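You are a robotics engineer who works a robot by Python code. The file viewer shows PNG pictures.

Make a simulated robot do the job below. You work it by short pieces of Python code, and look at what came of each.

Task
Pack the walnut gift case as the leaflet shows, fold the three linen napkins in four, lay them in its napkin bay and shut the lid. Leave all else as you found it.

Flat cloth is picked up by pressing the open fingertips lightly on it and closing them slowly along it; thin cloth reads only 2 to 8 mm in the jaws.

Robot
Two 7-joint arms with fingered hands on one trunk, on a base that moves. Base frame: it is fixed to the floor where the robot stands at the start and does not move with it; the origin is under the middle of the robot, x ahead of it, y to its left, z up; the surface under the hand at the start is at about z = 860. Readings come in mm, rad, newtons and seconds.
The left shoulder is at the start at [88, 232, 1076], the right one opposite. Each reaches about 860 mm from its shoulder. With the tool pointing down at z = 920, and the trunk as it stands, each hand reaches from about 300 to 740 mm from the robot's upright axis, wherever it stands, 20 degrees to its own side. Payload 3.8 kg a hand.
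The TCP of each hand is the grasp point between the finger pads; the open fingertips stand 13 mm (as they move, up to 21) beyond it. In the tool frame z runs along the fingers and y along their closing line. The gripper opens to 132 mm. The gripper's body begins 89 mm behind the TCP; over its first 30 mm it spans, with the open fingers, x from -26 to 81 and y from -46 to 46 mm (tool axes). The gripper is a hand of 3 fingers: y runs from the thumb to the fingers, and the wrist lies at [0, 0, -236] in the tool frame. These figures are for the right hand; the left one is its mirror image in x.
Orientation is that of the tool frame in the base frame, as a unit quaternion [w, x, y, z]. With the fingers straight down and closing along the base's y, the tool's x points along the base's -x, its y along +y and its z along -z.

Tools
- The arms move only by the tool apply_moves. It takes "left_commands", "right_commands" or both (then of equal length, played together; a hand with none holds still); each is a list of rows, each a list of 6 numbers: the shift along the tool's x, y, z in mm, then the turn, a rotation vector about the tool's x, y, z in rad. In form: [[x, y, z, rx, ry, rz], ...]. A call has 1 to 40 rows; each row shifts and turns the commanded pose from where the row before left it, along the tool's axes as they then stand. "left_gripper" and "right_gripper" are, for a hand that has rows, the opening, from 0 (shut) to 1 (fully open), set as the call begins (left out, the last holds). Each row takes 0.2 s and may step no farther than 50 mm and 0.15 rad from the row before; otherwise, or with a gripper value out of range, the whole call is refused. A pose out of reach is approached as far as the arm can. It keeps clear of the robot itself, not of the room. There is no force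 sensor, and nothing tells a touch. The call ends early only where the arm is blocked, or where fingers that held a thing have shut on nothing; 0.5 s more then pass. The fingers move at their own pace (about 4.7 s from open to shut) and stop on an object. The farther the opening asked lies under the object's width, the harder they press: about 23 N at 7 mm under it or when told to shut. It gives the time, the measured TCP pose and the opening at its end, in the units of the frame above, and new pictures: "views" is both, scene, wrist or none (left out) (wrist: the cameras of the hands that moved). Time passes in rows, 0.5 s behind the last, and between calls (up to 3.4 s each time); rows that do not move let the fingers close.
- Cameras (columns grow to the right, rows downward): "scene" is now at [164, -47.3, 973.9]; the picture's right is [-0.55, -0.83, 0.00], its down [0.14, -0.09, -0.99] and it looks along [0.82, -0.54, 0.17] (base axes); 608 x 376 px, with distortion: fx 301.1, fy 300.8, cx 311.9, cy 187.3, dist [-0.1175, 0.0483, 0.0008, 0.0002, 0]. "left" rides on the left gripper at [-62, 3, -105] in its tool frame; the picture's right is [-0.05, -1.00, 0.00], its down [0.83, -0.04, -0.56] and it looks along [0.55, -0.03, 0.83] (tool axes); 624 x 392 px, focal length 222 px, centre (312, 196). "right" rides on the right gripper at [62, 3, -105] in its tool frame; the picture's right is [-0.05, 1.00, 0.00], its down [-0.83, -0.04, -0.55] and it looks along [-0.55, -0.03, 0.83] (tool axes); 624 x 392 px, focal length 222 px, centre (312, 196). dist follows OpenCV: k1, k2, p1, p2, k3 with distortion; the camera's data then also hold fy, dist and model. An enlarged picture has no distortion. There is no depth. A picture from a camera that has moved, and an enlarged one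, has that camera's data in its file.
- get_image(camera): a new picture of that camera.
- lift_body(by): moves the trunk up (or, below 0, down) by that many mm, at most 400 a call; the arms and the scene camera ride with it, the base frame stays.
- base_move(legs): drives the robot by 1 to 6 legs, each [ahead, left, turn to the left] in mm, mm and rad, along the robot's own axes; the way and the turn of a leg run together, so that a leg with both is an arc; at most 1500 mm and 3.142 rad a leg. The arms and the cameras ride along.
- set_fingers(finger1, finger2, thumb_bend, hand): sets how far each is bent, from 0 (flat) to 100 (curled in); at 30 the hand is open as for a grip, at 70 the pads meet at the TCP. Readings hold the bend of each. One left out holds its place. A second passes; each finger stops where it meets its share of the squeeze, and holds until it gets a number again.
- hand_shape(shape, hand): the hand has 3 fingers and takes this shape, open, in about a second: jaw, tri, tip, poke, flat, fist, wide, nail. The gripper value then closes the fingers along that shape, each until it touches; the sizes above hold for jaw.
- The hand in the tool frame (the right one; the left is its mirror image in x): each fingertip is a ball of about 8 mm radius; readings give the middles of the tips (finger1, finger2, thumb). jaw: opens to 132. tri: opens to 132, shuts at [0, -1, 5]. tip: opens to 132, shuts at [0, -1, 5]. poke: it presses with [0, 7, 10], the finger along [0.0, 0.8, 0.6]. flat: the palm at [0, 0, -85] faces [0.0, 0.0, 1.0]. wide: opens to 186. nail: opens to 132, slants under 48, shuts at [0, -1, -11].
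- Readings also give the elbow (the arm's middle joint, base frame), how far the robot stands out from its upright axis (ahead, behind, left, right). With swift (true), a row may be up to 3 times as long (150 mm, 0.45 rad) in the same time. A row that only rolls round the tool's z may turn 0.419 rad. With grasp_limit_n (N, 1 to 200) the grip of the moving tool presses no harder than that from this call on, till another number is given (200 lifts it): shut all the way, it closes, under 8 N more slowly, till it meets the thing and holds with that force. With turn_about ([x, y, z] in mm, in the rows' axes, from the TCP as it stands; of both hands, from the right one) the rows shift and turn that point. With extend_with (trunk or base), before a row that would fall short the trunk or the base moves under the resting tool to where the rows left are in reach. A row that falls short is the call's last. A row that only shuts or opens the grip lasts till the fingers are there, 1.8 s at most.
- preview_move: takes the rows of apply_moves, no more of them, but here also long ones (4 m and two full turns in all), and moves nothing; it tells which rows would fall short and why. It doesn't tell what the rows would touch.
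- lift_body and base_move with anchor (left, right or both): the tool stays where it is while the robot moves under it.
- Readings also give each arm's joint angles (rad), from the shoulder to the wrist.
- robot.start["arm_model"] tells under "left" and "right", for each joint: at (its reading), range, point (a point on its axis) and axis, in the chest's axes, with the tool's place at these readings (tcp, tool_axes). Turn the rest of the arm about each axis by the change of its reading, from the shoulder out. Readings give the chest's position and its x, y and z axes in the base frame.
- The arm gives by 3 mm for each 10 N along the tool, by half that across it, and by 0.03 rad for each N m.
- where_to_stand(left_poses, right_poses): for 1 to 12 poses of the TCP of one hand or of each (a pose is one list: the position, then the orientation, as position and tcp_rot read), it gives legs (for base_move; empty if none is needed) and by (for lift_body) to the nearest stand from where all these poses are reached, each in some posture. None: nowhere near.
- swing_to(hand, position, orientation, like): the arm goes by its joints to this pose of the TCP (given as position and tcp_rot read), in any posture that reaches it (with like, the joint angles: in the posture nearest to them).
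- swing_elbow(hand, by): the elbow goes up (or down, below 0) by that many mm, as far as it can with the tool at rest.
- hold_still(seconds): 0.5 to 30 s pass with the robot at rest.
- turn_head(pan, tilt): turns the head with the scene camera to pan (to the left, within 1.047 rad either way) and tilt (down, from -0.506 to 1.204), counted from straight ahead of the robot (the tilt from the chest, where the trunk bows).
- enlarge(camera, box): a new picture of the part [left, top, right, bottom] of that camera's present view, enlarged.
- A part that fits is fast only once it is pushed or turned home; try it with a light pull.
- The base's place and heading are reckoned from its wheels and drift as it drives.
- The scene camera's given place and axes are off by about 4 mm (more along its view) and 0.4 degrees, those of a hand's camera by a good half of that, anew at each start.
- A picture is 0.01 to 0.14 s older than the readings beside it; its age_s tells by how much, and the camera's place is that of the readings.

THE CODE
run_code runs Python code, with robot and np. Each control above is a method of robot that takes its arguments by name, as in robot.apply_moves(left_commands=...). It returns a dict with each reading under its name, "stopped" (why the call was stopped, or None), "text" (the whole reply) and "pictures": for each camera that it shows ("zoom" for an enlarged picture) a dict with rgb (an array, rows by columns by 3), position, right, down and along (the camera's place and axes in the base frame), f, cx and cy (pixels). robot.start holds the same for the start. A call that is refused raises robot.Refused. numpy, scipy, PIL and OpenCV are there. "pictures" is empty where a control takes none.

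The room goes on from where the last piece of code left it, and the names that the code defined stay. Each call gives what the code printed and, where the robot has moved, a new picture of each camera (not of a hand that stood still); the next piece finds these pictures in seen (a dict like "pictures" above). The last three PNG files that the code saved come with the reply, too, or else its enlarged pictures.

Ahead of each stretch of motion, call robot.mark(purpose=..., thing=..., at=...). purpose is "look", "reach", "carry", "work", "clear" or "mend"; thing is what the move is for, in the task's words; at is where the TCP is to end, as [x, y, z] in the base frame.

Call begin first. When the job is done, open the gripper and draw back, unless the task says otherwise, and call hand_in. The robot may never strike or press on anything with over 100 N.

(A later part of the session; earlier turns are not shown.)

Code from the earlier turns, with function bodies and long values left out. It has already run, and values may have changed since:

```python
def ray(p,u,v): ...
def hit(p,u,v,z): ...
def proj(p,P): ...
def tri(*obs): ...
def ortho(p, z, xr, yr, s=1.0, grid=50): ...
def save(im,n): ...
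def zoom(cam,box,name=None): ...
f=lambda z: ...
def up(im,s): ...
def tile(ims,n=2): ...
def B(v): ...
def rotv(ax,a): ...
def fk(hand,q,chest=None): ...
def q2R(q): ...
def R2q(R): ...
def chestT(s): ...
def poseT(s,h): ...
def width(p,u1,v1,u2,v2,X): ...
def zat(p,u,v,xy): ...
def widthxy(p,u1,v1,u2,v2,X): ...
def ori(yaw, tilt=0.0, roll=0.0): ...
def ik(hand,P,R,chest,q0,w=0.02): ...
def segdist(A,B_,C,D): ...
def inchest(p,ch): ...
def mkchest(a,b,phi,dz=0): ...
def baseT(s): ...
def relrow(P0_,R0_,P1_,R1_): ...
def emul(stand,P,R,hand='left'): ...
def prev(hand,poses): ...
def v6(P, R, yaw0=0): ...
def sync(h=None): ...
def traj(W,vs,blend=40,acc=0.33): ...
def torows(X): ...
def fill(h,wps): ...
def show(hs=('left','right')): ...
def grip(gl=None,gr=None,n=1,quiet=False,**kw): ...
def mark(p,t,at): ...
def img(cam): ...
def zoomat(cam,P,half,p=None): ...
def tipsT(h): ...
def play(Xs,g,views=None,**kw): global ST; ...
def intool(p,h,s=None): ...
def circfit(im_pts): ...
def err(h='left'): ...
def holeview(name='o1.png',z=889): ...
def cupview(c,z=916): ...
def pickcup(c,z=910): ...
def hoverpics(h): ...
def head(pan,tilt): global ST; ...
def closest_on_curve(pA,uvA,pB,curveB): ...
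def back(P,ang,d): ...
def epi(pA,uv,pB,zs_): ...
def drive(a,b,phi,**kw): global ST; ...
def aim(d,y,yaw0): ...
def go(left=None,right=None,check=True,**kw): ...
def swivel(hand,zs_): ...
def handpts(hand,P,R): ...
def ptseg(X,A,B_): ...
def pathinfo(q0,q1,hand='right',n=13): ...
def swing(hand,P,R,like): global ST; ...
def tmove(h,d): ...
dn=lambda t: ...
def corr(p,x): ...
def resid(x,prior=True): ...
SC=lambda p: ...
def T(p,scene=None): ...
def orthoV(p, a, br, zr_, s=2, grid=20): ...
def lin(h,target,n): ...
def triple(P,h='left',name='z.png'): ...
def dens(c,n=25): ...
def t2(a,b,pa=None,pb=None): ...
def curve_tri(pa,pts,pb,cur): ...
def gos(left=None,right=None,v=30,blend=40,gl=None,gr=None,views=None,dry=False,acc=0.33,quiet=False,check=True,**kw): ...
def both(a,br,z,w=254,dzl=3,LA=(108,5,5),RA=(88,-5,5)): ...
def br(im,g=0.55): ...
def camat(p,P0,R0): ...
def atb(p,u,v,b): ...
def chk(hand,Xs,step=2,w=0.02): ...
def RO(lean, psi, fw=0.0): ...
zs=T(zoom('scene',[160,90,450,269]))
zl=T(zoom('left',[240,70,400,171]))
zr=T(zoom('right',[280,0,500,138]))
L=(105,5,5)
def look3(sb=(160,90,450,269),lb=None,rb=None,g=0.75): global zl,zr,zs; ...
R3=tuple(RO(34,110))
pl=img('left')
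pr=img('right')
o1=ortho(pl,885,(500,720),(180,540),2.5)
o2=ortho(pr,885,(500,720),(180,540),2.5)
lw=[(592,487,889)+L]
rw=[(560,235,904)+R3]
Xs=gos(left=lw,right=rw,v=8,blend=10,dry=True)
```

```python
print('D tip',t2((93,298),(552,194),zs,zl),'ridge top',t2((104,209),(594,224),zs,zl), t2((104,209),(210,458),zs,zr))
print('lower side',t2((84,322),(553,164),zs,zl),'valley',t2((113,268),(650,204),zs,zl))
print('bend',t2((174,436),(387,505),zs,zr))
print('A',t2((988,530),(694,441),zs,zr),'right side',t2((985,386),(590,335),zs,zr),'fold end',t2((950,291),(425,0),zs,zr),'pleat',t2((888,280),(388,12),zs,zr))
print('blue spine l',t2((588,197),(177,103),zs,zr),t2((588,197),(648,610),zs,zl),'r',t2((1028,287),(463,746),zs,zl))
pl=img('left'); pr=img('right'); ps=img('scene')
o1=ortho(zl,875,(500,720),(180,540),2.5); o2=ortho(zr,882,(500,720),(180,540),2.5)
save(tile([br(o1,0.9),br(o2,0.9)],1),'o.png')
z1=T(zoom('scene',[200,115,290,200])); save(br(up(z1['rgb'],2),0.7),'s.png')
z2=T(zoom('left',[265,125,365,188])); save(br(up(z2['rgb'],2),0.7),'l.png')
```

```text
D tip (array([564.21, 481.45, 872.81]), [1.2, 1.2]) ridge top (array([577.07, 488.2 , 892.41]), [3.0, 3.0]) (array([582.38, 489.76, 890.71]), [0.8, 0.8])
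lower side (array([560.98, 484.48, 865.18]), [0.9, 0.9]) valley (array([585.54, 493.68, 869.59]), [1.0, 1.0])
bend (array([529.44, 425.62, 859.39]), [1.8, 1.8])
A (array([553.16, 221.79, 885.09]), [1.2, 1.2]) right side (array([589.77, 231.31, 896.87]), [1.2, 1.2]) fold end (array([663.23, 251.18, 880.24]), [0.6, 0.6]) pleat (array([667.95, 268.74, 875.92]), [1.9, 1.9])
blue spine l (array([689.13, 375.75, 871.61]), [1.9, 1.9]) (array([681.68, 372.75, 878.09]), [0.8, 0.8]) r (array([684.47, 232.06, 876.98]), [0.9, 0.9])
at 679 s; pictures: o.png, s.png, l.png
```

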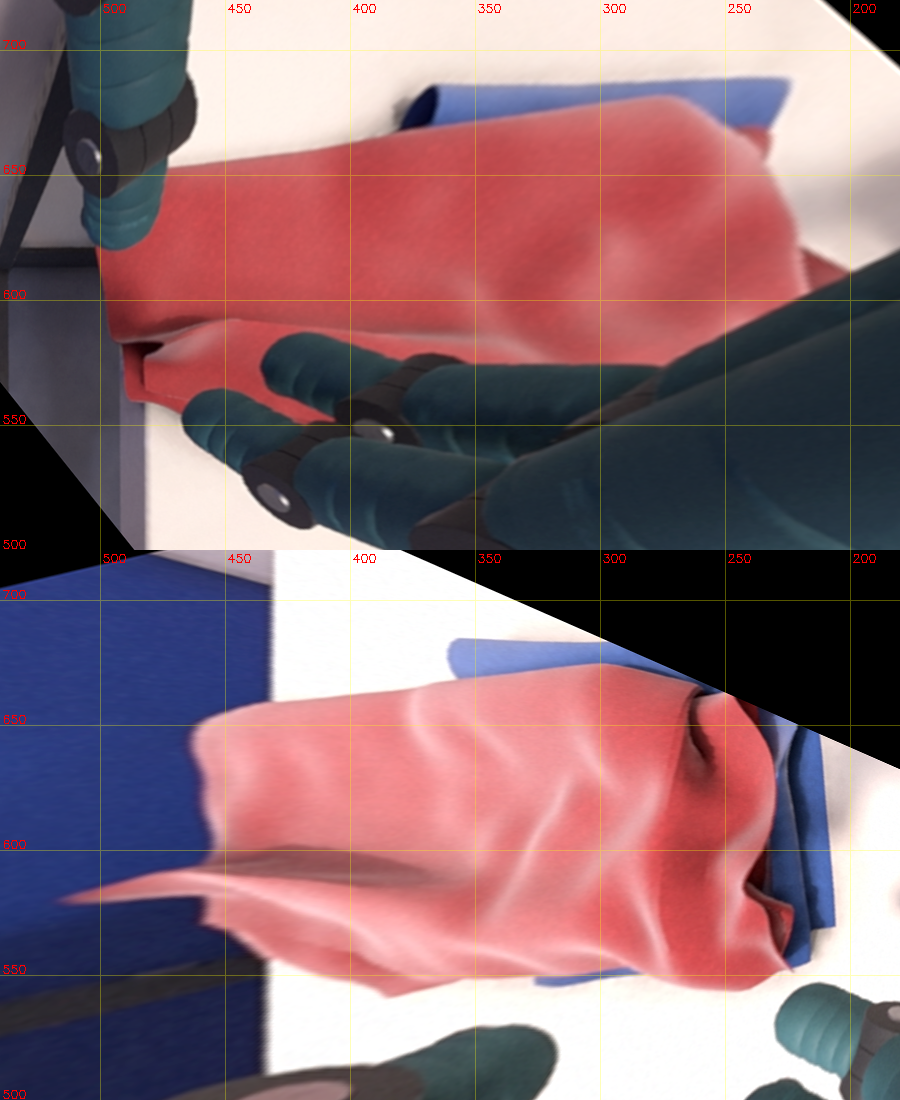

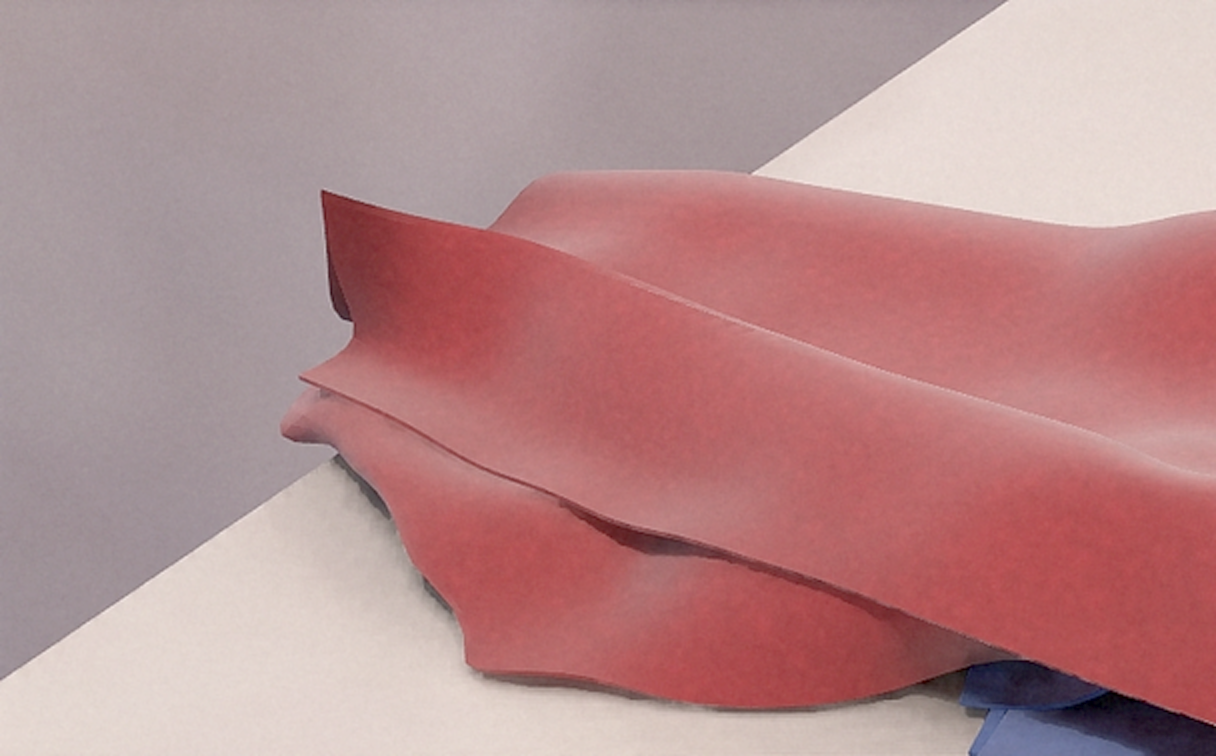

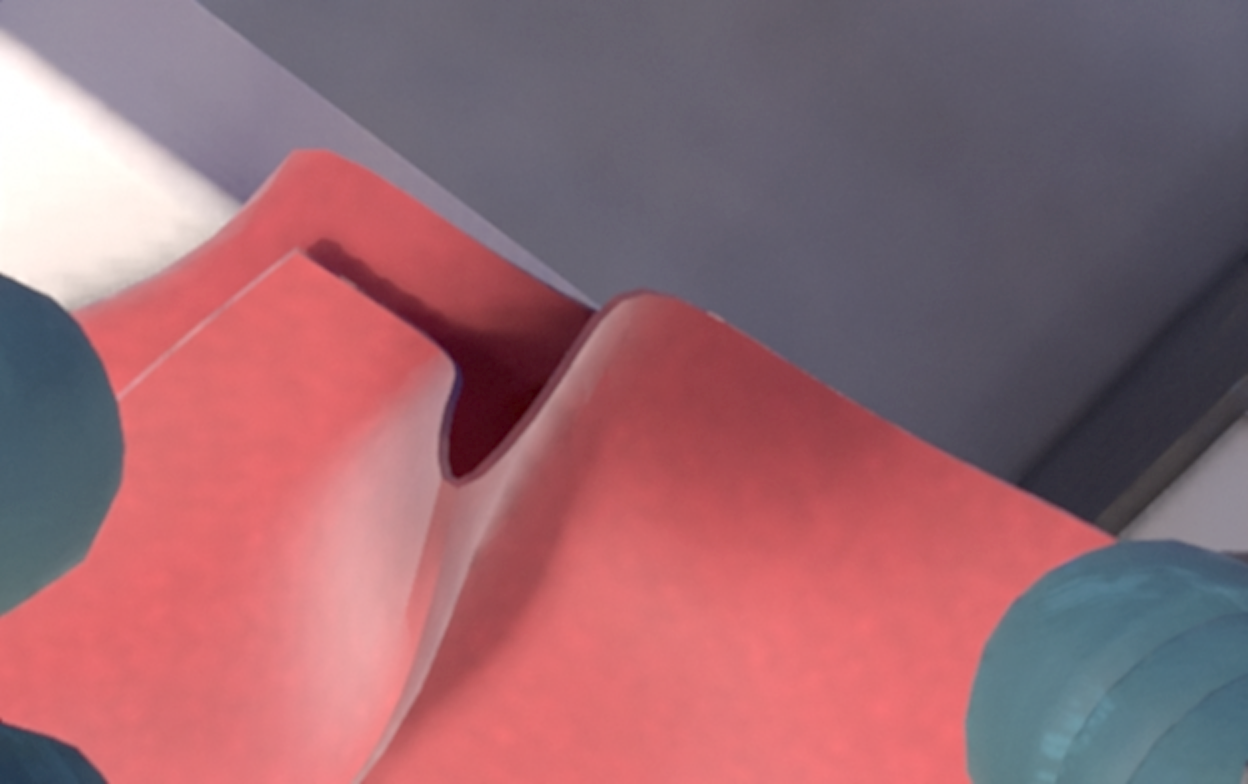

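```python
def tcp_for(tip,P,ang,w):
    loc={'f':np.array([0,w/2+8,5.5]),'t':np.array([0,-(w/2+8),4.0])}[tip]
    return tuple(np.array(P,float)-ori(*ang)@loc)+tuple(ang)
AL=(180,0,-25); AR=(-180,0,28)
l0=tcp_for('t',(645,358,915),AL,16); l1=tcp_for('t',(645,358,873.7),AL,16)
r0=tcp_for('f',(645,254,912),AR,16); r1=tcp_for('f',(645,255,878),AR,16)
lw=[(620,420,960,165,0,-20),l0,l1]; rw=[(610,235,950,-186,-4,30),r0,r1]
print(np.round(l1),np.round(r1))
Xs=gos(left=lw,right=rw,v=[25,20,9],blend=15,dry=True); chk('right',Xs['right'],4); chk('left',Xs['left'],6)
```

```text
[645. 345. 884. 180.   0. -25.] [ 645.  267.  890. -180.    0.   28.]
18 rows: every row is in reach
left 
[ 565.  195.  960. -197.  -11.   32.] [ 2.06  0.87 -2.03  1.9   2.34 -0.42  2.78] 0.0 elbow [ 458. -161. 1323.] leaf 220
[ 582.  210.  956. -193.   -8.   32.] [ 2.03  0.81 -1.99  1.8   2.33 -0.48  2.71] 0.0 elbow [ 468. -144. 1313.] leaf 223
[ 603.  229.  952. -188.   -5.   30.] [ 2.    0.73 -1.94  1.67  2.33 -0.56  2.62] 0.0 elbow [ 478. -121. 1300.] leaf 225
[ 632.  254.  934. -182.   -1.   29.] [ 1.94  0.6  -1.9   1.47  2.32 -0.65  2.49] 0.0 elbow [ 491.  -87. 1274.] leaf 229
[ 645.  266.  903. -180.    0.   28.] [ 1.88  0.52 -1.89  1.35  2.3  -0.66  2.42] 0.0 elbow [ 498.  -67. 1247.] leaf 229
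[ 645.  267.  890. -180.    0.   28.] [ 1.86  0.5  -1.9   1.34  2.29 -0.64  2.41] 0.0 elbow [ 499.  -65. 1239.] leaf 226
[580. 505. 950. 125.   3.  -5.] [ 1.09  1.31 -0.82  1.78  1.63 -1.61 -1.85] 0.0 elbow [ 340.  691. 1167.] leaf 784
[604. 453. 956. 149.   2. -14.] [ 1.15  1.18 -0.83  1.64  1.72 -1.61 -1.44] 0.0 elbow [ 373.  666. 1154.] leaf 742
[636. 372. 938. 175.   0. -23.] [ 1.16  1.03 -0.84  1.58  1.71 -1.45 -0.96] 0.0 elbow [ 400.  635. 1126.] leaf 675
[645. 345. 884. 180.   0. -25.] [ 1.09  0.95 -0.88  1.54  1.62 -1.32 -0.88] 0.0 elbow [ 403.  621. 1095.] leaf 669
[645. 345. 884. 180.   0. -25.] [ 1.09  0.95 -0.88  1.54  1.62 -1.32 -0.88] 0.0 elbow [ 403.  621. 1095.] leaf 669
at 679 s; pictures: scene
```

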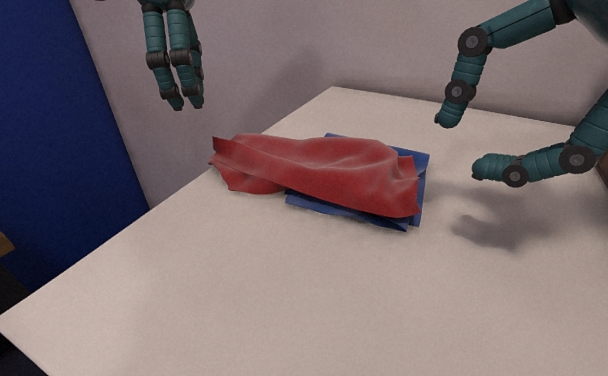

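```python
mark('reach','red napkin, pleat at the fold',r1)
gos(left=lw,right=rw,v=[25,20,9],blend=15,gl=16,gr=16)
print(tipsT('left').round(1),tipsT('right').round(1))
look3(sb=(250,90,470,226),lb=(170,90,470,278),rb=(170,80,470,268))
```

```text
left at [643.7 346.1 885.6 180.3   0.  -24.9] err [-1.3  0.9  1.5  0.3  0.   0.1] w 15.9 q [ 1.09  0.95 -0.87  1.55  1.61 -1.33 -0.87] elbow [ 401.  622. 1095.] tips [[-12.9, 16.0, 5.0], [11.9, 15.8, 5.1], [0.1, -15.5, 3.4]]
right at [ 645.8  268.2  890.2 -180.4   -0.    28.2] err [ 0.8  1.6 -0.2 -0.4 -0.   0.2] w 15.5 q [ 1.85  0.5  -1.9   1.33  2.29 -0.64  2.41] elbow [ 499.  -64. 1237.] tips [[11.6, 15.7, 4.8], [-12.0, 15.7, 5.4], [0.4, -17.2, 3.9]]
t 683.4 stopped None chest [ 131.  177. 1179.]
[[630.8 329.4 887.8]
 [655.6 329.7 887.6]
 [643.7 358.7 876. ]] [[657.4 256.5 878.5]
 [633.8 257.  878. ]
 [646.3 285.2 894.9]]
at 683 s; pictures: scene, right, left, s.png, l.png, r.png
```

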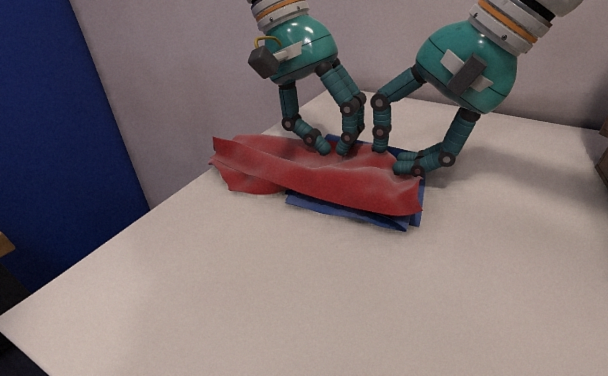

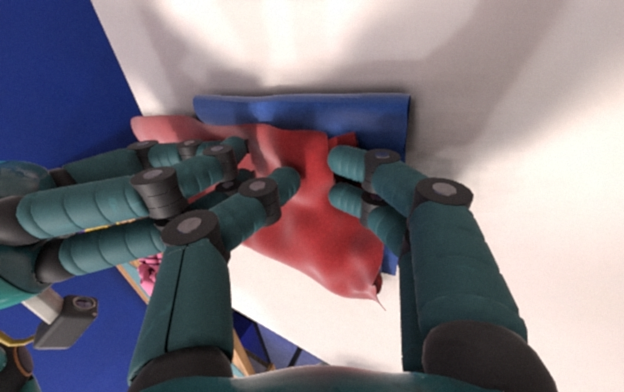

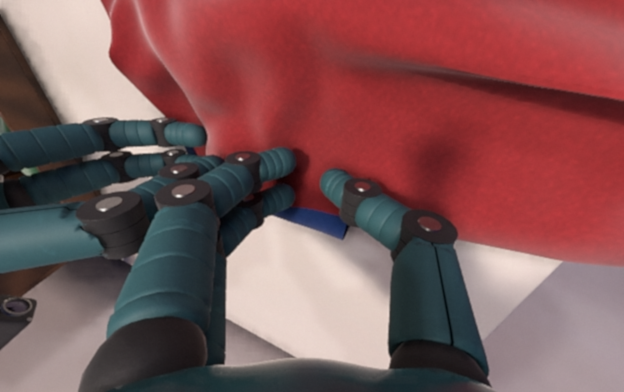

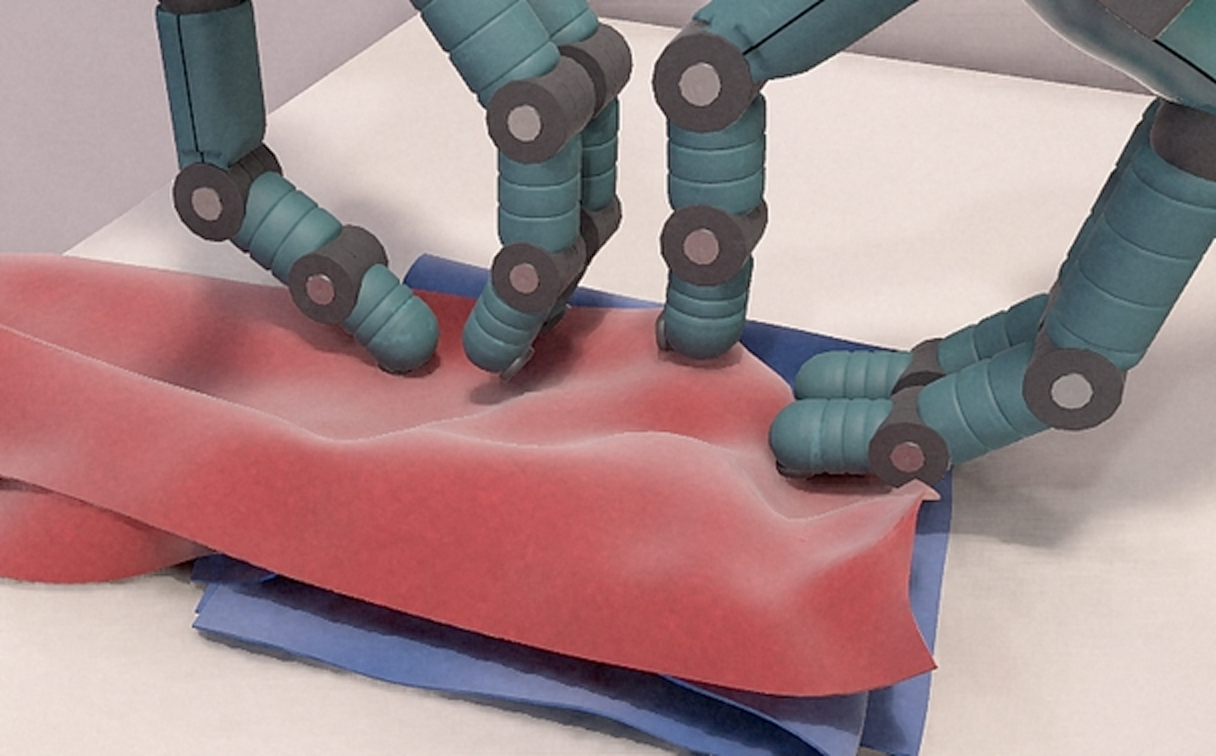

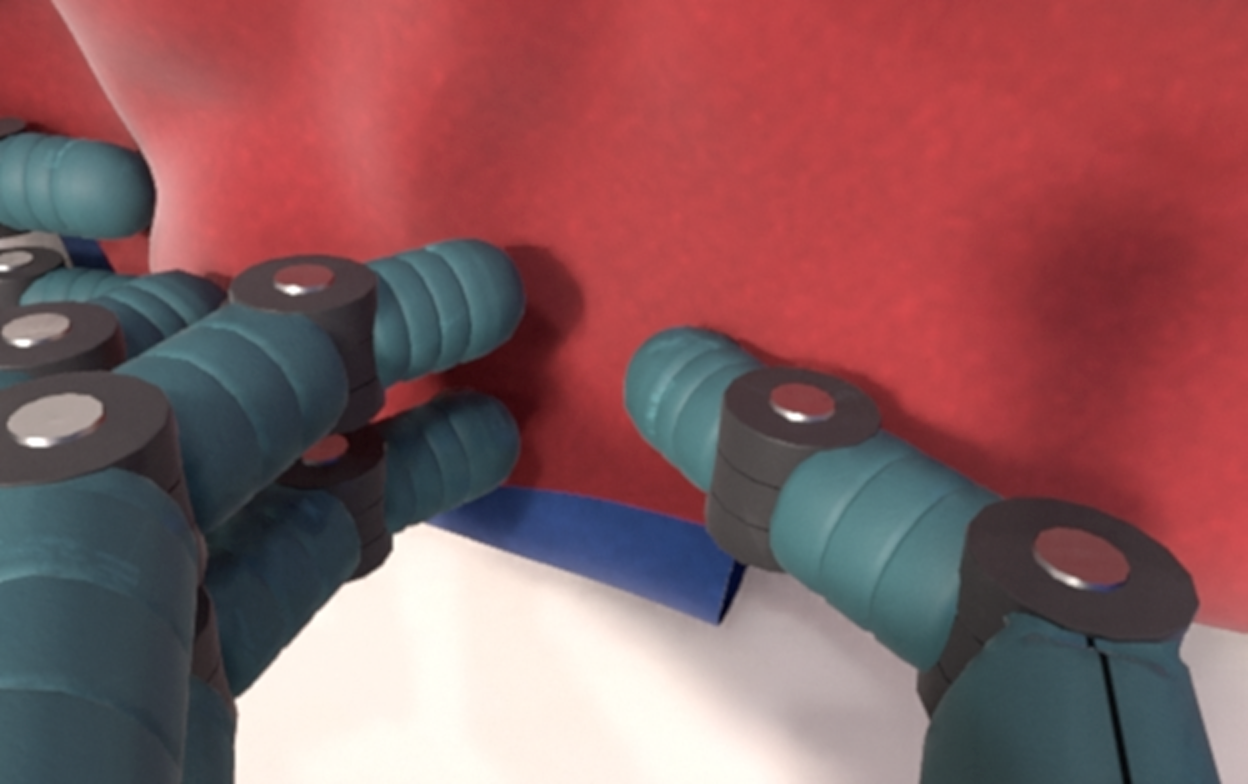

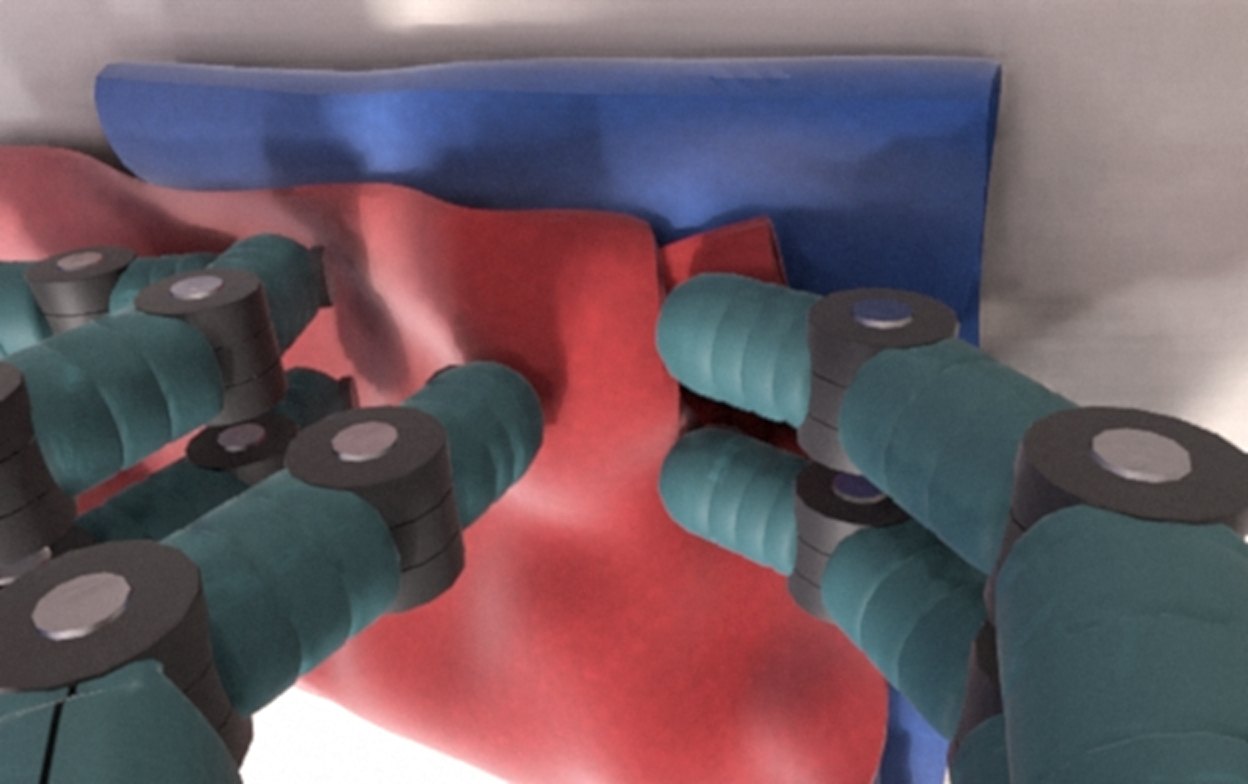

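```python
AR=(-180,0,21)
r2=tcp_for('f',(645,254,874.3),AR,16); r3=tcp_for('f',(646,233,874.3),AR,16)
mark('work','red napkin, pleat at the fold',r3)
play({'right':np.concatenate([lin('right',r2,3),np.linspace(r2,r3,8)[1:]])},{})
show(['left','right']); print(tipsT('right').round(1))
look3(sb=(250,90,470,226),lb=(170,90,470,278),rb=(170,80,470,268))
```

```text
left at [643.3 345.  887.2 180.2   0.2 -24.9] err [-1.7 -0.2  3.1  0.2  0.2  0.1] w 15.2 q [ 1.09  0.95 -0.87  1.56  1.61 -1.33 -0.87] elbow [ 402.  621. 1095.] tips [[-12.9, 16.0, 5.0], [11.9, 15.8, 5.1], [0.5, -17.7, 3.7]]
right at [ 646.7  247.   885.5 -180.3   -0.    21.2] err [ 0.7  1.   0.3 -0.3 -0.   0.2] w 15.5 q [ 1.9   0.48 -1.95  1.32  2.26 -0.72  2.47] elbow [ 497.  -54. 1250.] tips [[11.6, 15.7, 4.8], [-12.0, 15.7, 5.4], [0.4, -17.2, 3.9]]
t 685.9 stopped None chest [ 131.  177. 1179.]
[[658.2 234.  875.4]
 [634.6 234.4 874.8]
 [647.1 264.4 888.1]]
at 686 s; pictures: scene, right, s.png, l.png, r.png
```

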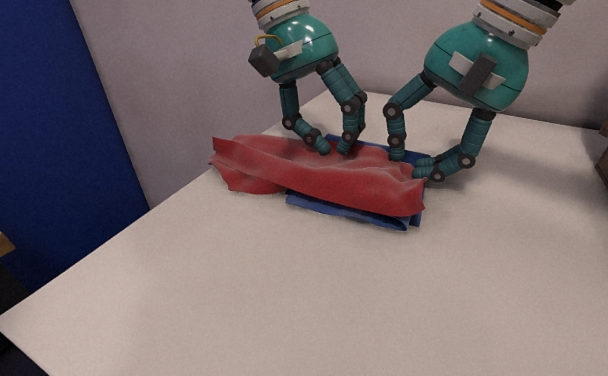

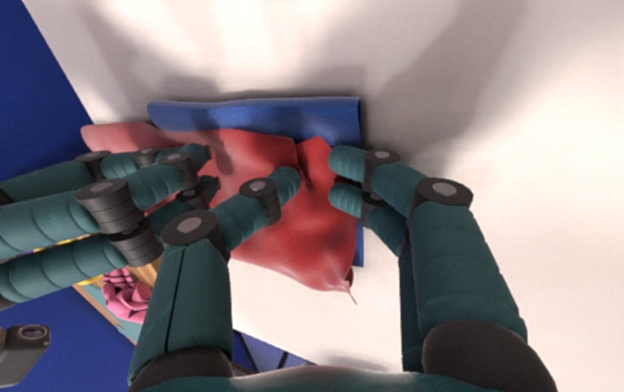

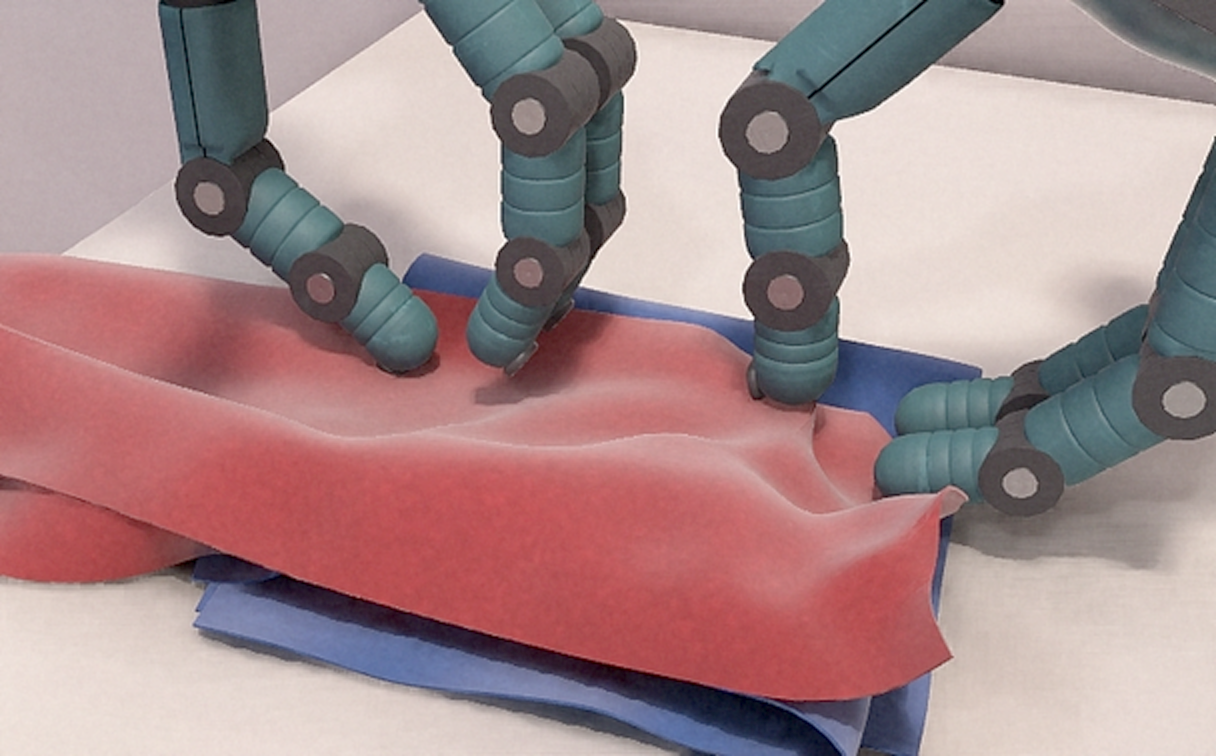

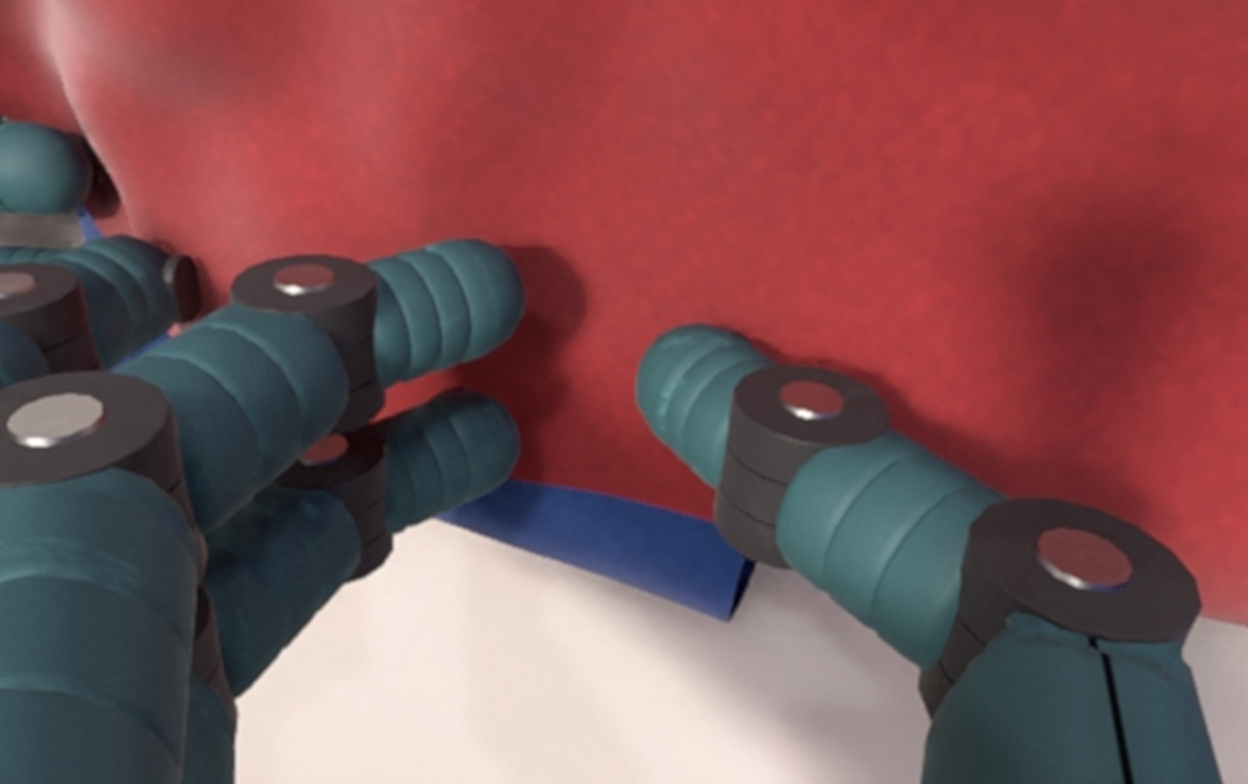

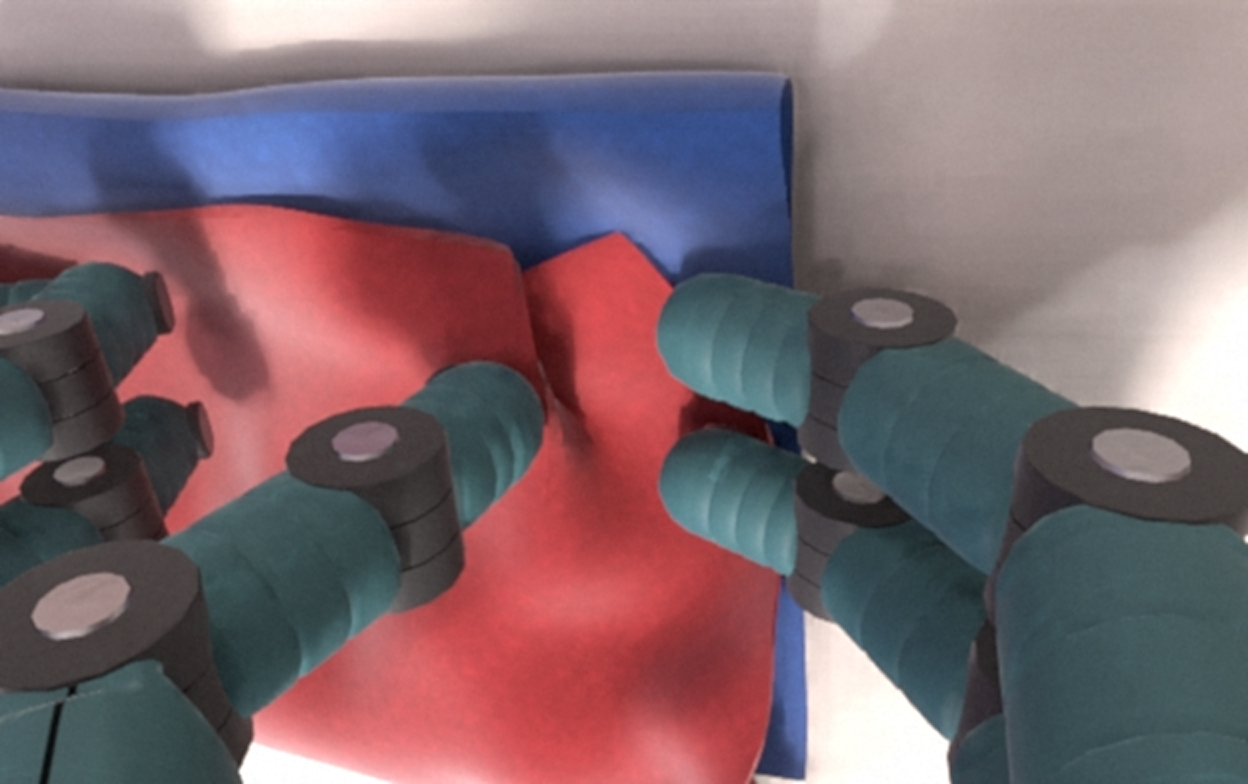

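```python
AL2=(180,0,-35); AR2=(-180,0,22)
l0=tcp_for('t',(566,464,905),AL2,24); l1=tcp_for('t',(567.5,463.5,874.2),AL2,24)
r0=tcp_for('f',(628,418,903),AR2,16); r1=tcp_for('f',(626,425,870.2),AR2,16)
lw=[(643,350,918)+AL,(590,428,934,180,0,-31),l0,l1]; rw=[(646,250,917)+AR,(640,305,930)+AR2,r0,r1]
print(np.round(l1),np.round(r1))
Xs=gos(left=lw,right=rw,v=[16,28,25,9],blend=12,dry=True); chk('right',Xs['right'],4); chk('left',Xs['left'],6)
print((Xs['left'][:,:3]-Xs['right'][:,:3]).round(0))
```

```text
[568. 449. 889. 180.   0. -35.] [ 626.  438.  881. -180.    0.   22.]
15 rows: every row is in reach
left 
[ 646.  246.  885. -180.    0.   21.] [ 1.9   0.48 -1.95  1.32  2.26 -0.72  2.46] 0.0 elbow [ 497.  -54. 1250.] leaf 240
[ 644.  272.  922. -180.    0.   21.] [ 1.96  0.45 -1.92  1.3   2.29 -0.77  2.5 ] 0.0 elbow [ 493.  -40. 1269.] leaf 260
[ 635.  352.  924. -180.    0.   22.] [ 1.97  0.23 -1.87  1.08  2.32 -0.82  2.53] 0.0 elbow [ 485.   29. 1250.] leaf 300
[ 627.  433.  904. -180.    0.   22.] [ 1.91 -0.08 -1.84  0.63  2.35 -0.95  2.47] 0.0 elbow [ 452.  113. 1197.] leaf 340
[ 626.  438.  881. -180.    0.   22.] [ 1.85 -0.14 -1.84  0.54  2.35 -0.96  2.44] 0.0 elbow [ 444.  124. 1176.] leaf 344
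[645. 345. 884. 180.   0. -25.] [ 1.09  0.94 -0.87  1.54  1.62 -1.33 -0.89] 0.0 elbow [ 402.  620. 1094.] leaf 669
[592. 425. 933. 180.   0. -31.] [ 0.91  1.24 -0.7   1.72  1.85 -1.33 -1.01] 0.0 elbow [ 330.  690. 1125.] leaf 718
[566. 450. 910. 180.   0. -35.] [ 0.75  1.31 -0.64  1.75  1.93 -1.25 -1.15] 0.0 elbow [ 294.  708. 1120.] leaf 745
[568. 449. 889. 180.   0. -35.] [ 0.73  1.28 -0.66  1.72  1.91 -1.23 -1.18] 0.0 elbow [ 295.  705. 1109.] leaf 751
[[ -1.  99.  -1.]
 [ -1.  99.  -1.]
 [ -2. 100.   0.]
 [ -8. 103.   1.]
 [-22. 109.   2.]
 [-35. 116.   3.]
 [-48. 120.   4.]
 [-52. 104.   4.]
 [-55.  84.   5.]
 [-57.  64.   5.]
 [-59.  44.   5.]
 [-61.  25.   6.]
 [-61.  17.   6.]
 [-60.  15.   7.]
 [-59.  13.   7.]
 [-58.  12.   8.]]
at 686 s; pictures: scene
```

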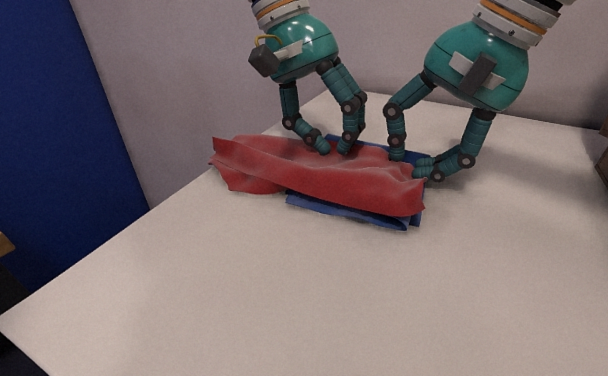

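```python
AR2=(-180,0,30)
r0=tcp_for('f',(626,408,905),AR2,16); r1=tcp_for('f',(624,415,871.0),AR2,16)
rw=[(646,250,917)+AR,(640,305,930,-180,0,25),r0,r1]
Xs=gos(left=lw,right=rw,v=[16,28,25,9],blend=12,dry=True); chk('right',Xs['right'],5)
mark('reach','red napkin, pinch ridge at the corner',l1)
gos(left=lw,right=rw,v=[16,28,25,9],blend=12,gl=24)
print(tipsT('left').round(1),tipsT('right').round(1))
look3(sb=(180,100,340,199),lb=(200,90,440,241),rb=(170,80,470,268))
```

```text
15 rows: every row is in reach
left 
[ 646.  246.  885. -180.    0.   21.] [ 1.9   0.48 -1.95  1.32  2.26 -0.72  2.46] 0.0 elbow [ 497.  -54. 1250.] leaf 240
[ 642.  285.  925. -180.    0.   24.] [ 1.95  0.44 -1.9   1.29  2.3  -0.75  2.49] 0.0 elbow [ 493.  -37. 1265.] leaf 260
[ 629.  394.  920. -180.    0.   29.] [ 1.92  0.19 -1.82  1.03  2.33 -0.74  2.51] 0.0 elbow [ 484.   39. 1230.] leaf 301
[ 624.  426.  884. -180.    0.   30.] [ 1.84  0.05 -1.82  0.87  2.33 -0.73  2.47] 0.0 elbow [ 474.   71. 1193.] leaf 314
[ 624.  426.  884. -180.    0.   30.] [ 1.84  0.05 -1.82  0.87  2.33 -0.73  2.47] 0.0 elbow [ 474.   71. 1193.] leaf 314
left at [565.  450.2 889.3 180.1   0.2 -34.8] err [-2.5  0.8  0.4  0.1  0.2  0.2] w 23.7 q [ 0.72  1.29 -0.66  1.74  1.91 -1.22 -1.18] elbow [ 293.  708. 1112.] tips [[-12.3, 20.7, 5.1], [11.5, 19.9, 5.1], [0.8, -19.6, 3.7]]
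right at [ 625.3  426.9  884.9 -180.     0.1   29.9] err [ 1.3  0.8  1.1 -0.   0.1 -0.1] w 15.5 q [ 1.84  0.04 -1.83  0.86  2.34 -0.73  2.46] elbow [ 474.   73. 1193.] tips [[11.6, 15.7, 4.8], [-12.0, 15.7, 5.4], [0.4, -17.2, 3.9]]
t 689.5 stopped None chest [ 131.  177. 1180.]
[[552.7 430.3 896.9]
 [576.5 431.  896.5]
 [565.8 464.2 875.1]] [[636.9 415.7 872.9]
 [613.3 416.  872.4]
 [625.7 443.7 890.1]]
at 690 s; pictures: scene, right, left, s.png, l.png, r.png
```

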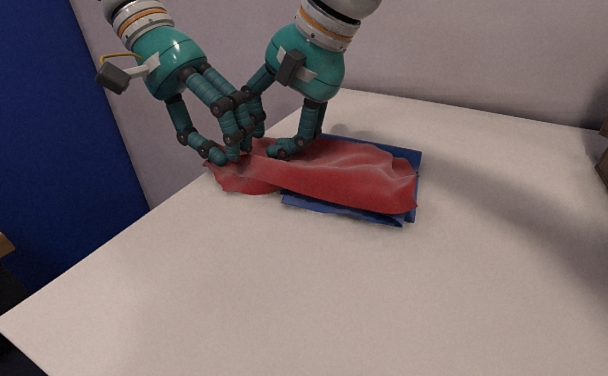

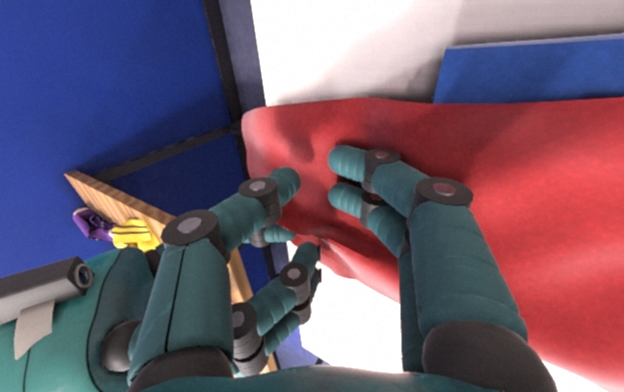

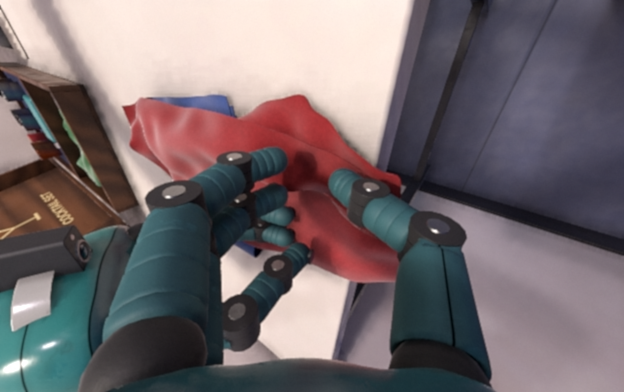

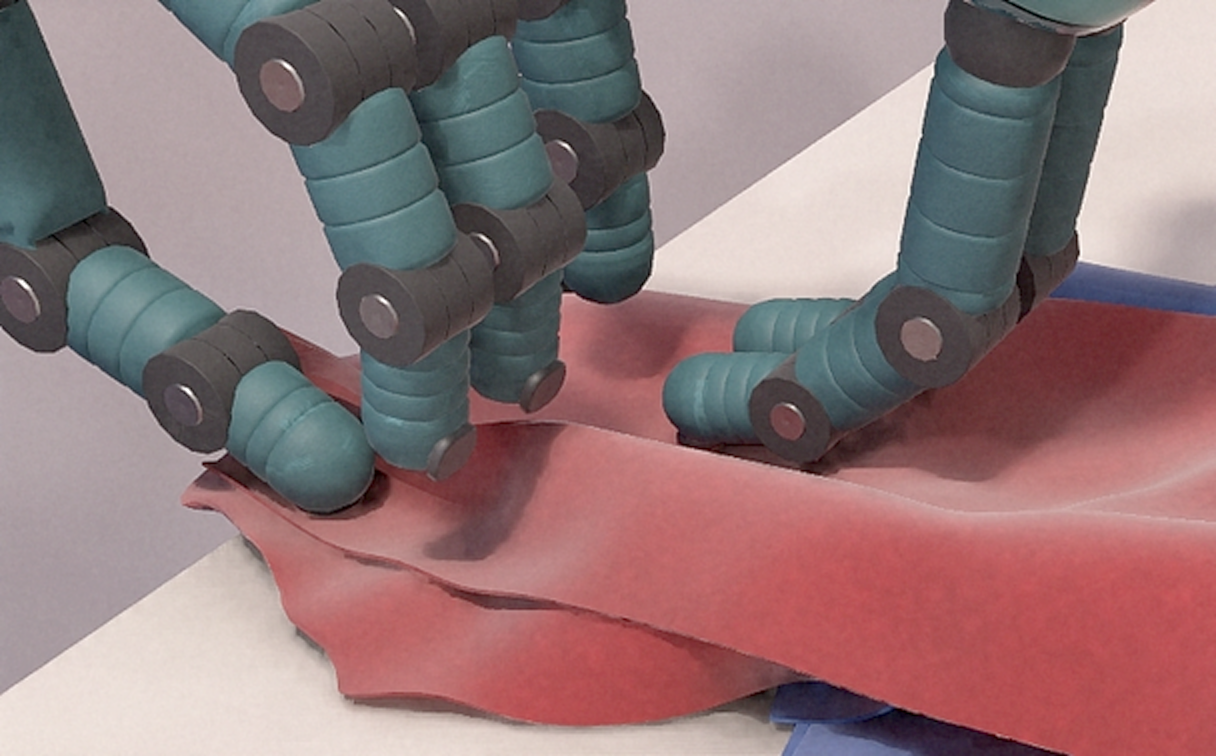

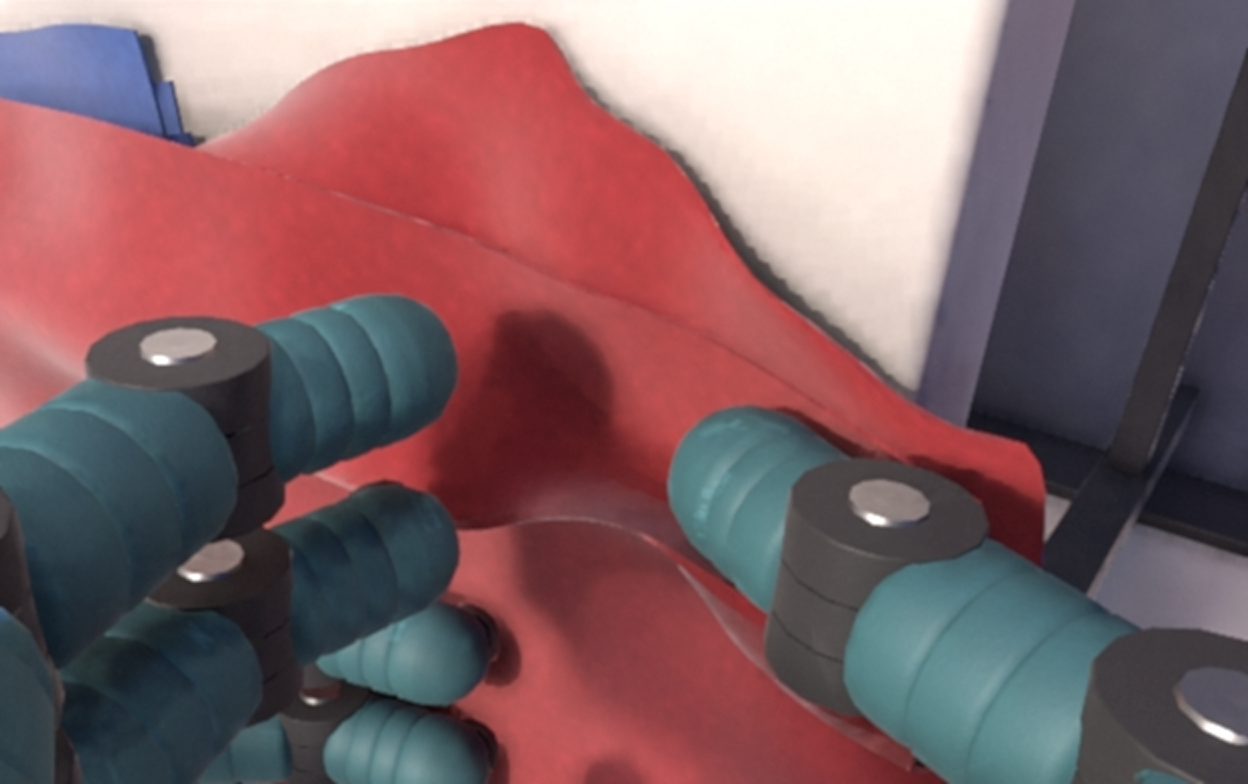

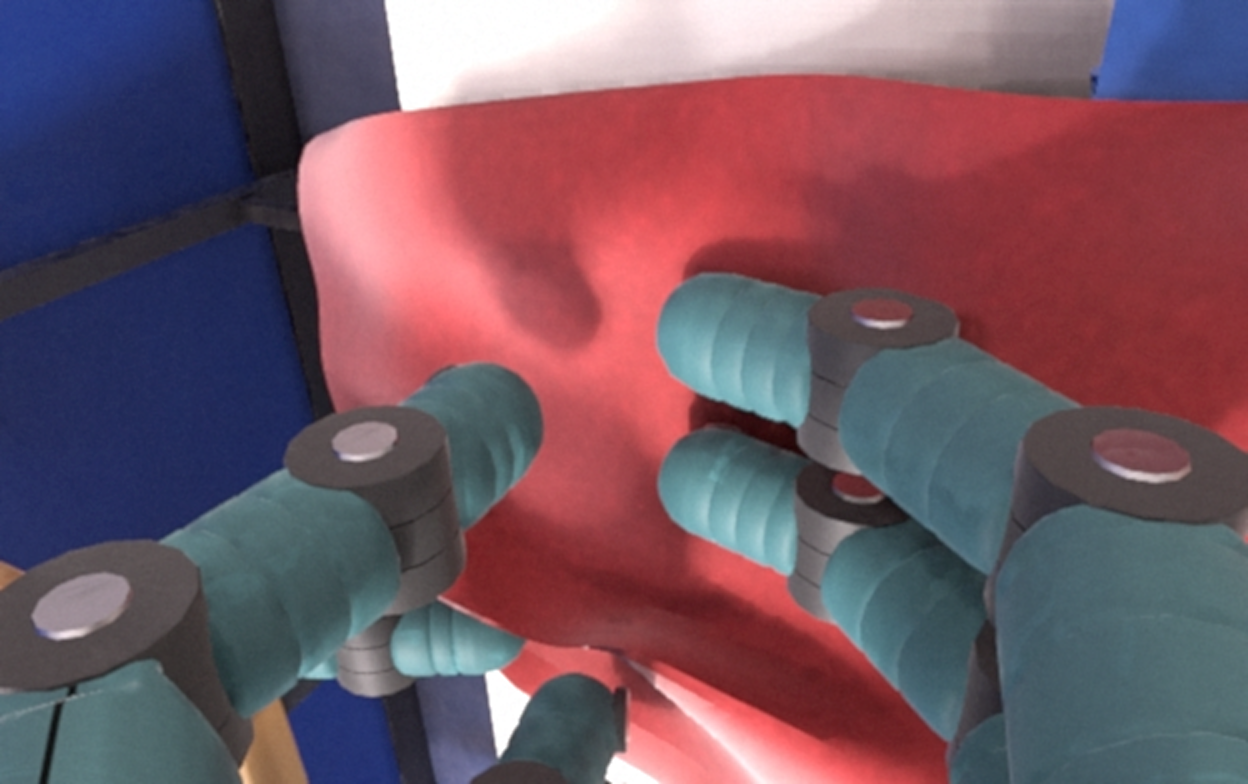

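```python
l2=tcp_for('t',(560,464,873.2),AL2,24); l3=tcp_for('t',(535,467,871.8),AL2,24)
mark('work','red napkin, pinch ridge at the corner',l3)
play({'left':np.concatenate([lin('left',l2,2),np.linspace(l2,l3,7)[1:]])},{})
show(['left','right']); print(tipsT('left').round(1))
look3(sb=(180,100,340,199),lb=(200,90,440,241),rb=(170,80,470,268))
```

```text
left at [533.3 452.9 888.6 180.    0.1 -34.9] err [-1.7 -0.1  2.1  0.   0.1  0.1] w 22.9 q [ 0.63  1.37 -0.63  1.85  1.93 -1.16 -1.17] elbow [ 267.  720. 1124.] tips [[-12.3, 20.7, 5.1], [11.5, 19.9, 5.1], [0.8, -19.6, 3.7]]
right at [ 625.1  426.7  884.9 -180.1   -0.    29.9] err [ 1.1  0.6  1.1 -0.1 -0.  -0.1] w 15.5 q [ 1.84  0.04 -1.83  0.86  2.34 -0.73  2.46] elbow [ 474.   73. 1193.] tips [[11.6, 15.7, 4.8], [-12.0, 15.7, 5.4], [0.4, -17.2, 3.9]]
t 691.6 stopped None chest [ 131.  177. 1180.]
[[521.  432.9 896.2]
 [544.8 433.6 895.8]
 [534.1 466.8 874.4]]
at 692 s; pictures: scene, left, s.png, l.png, r.png
```

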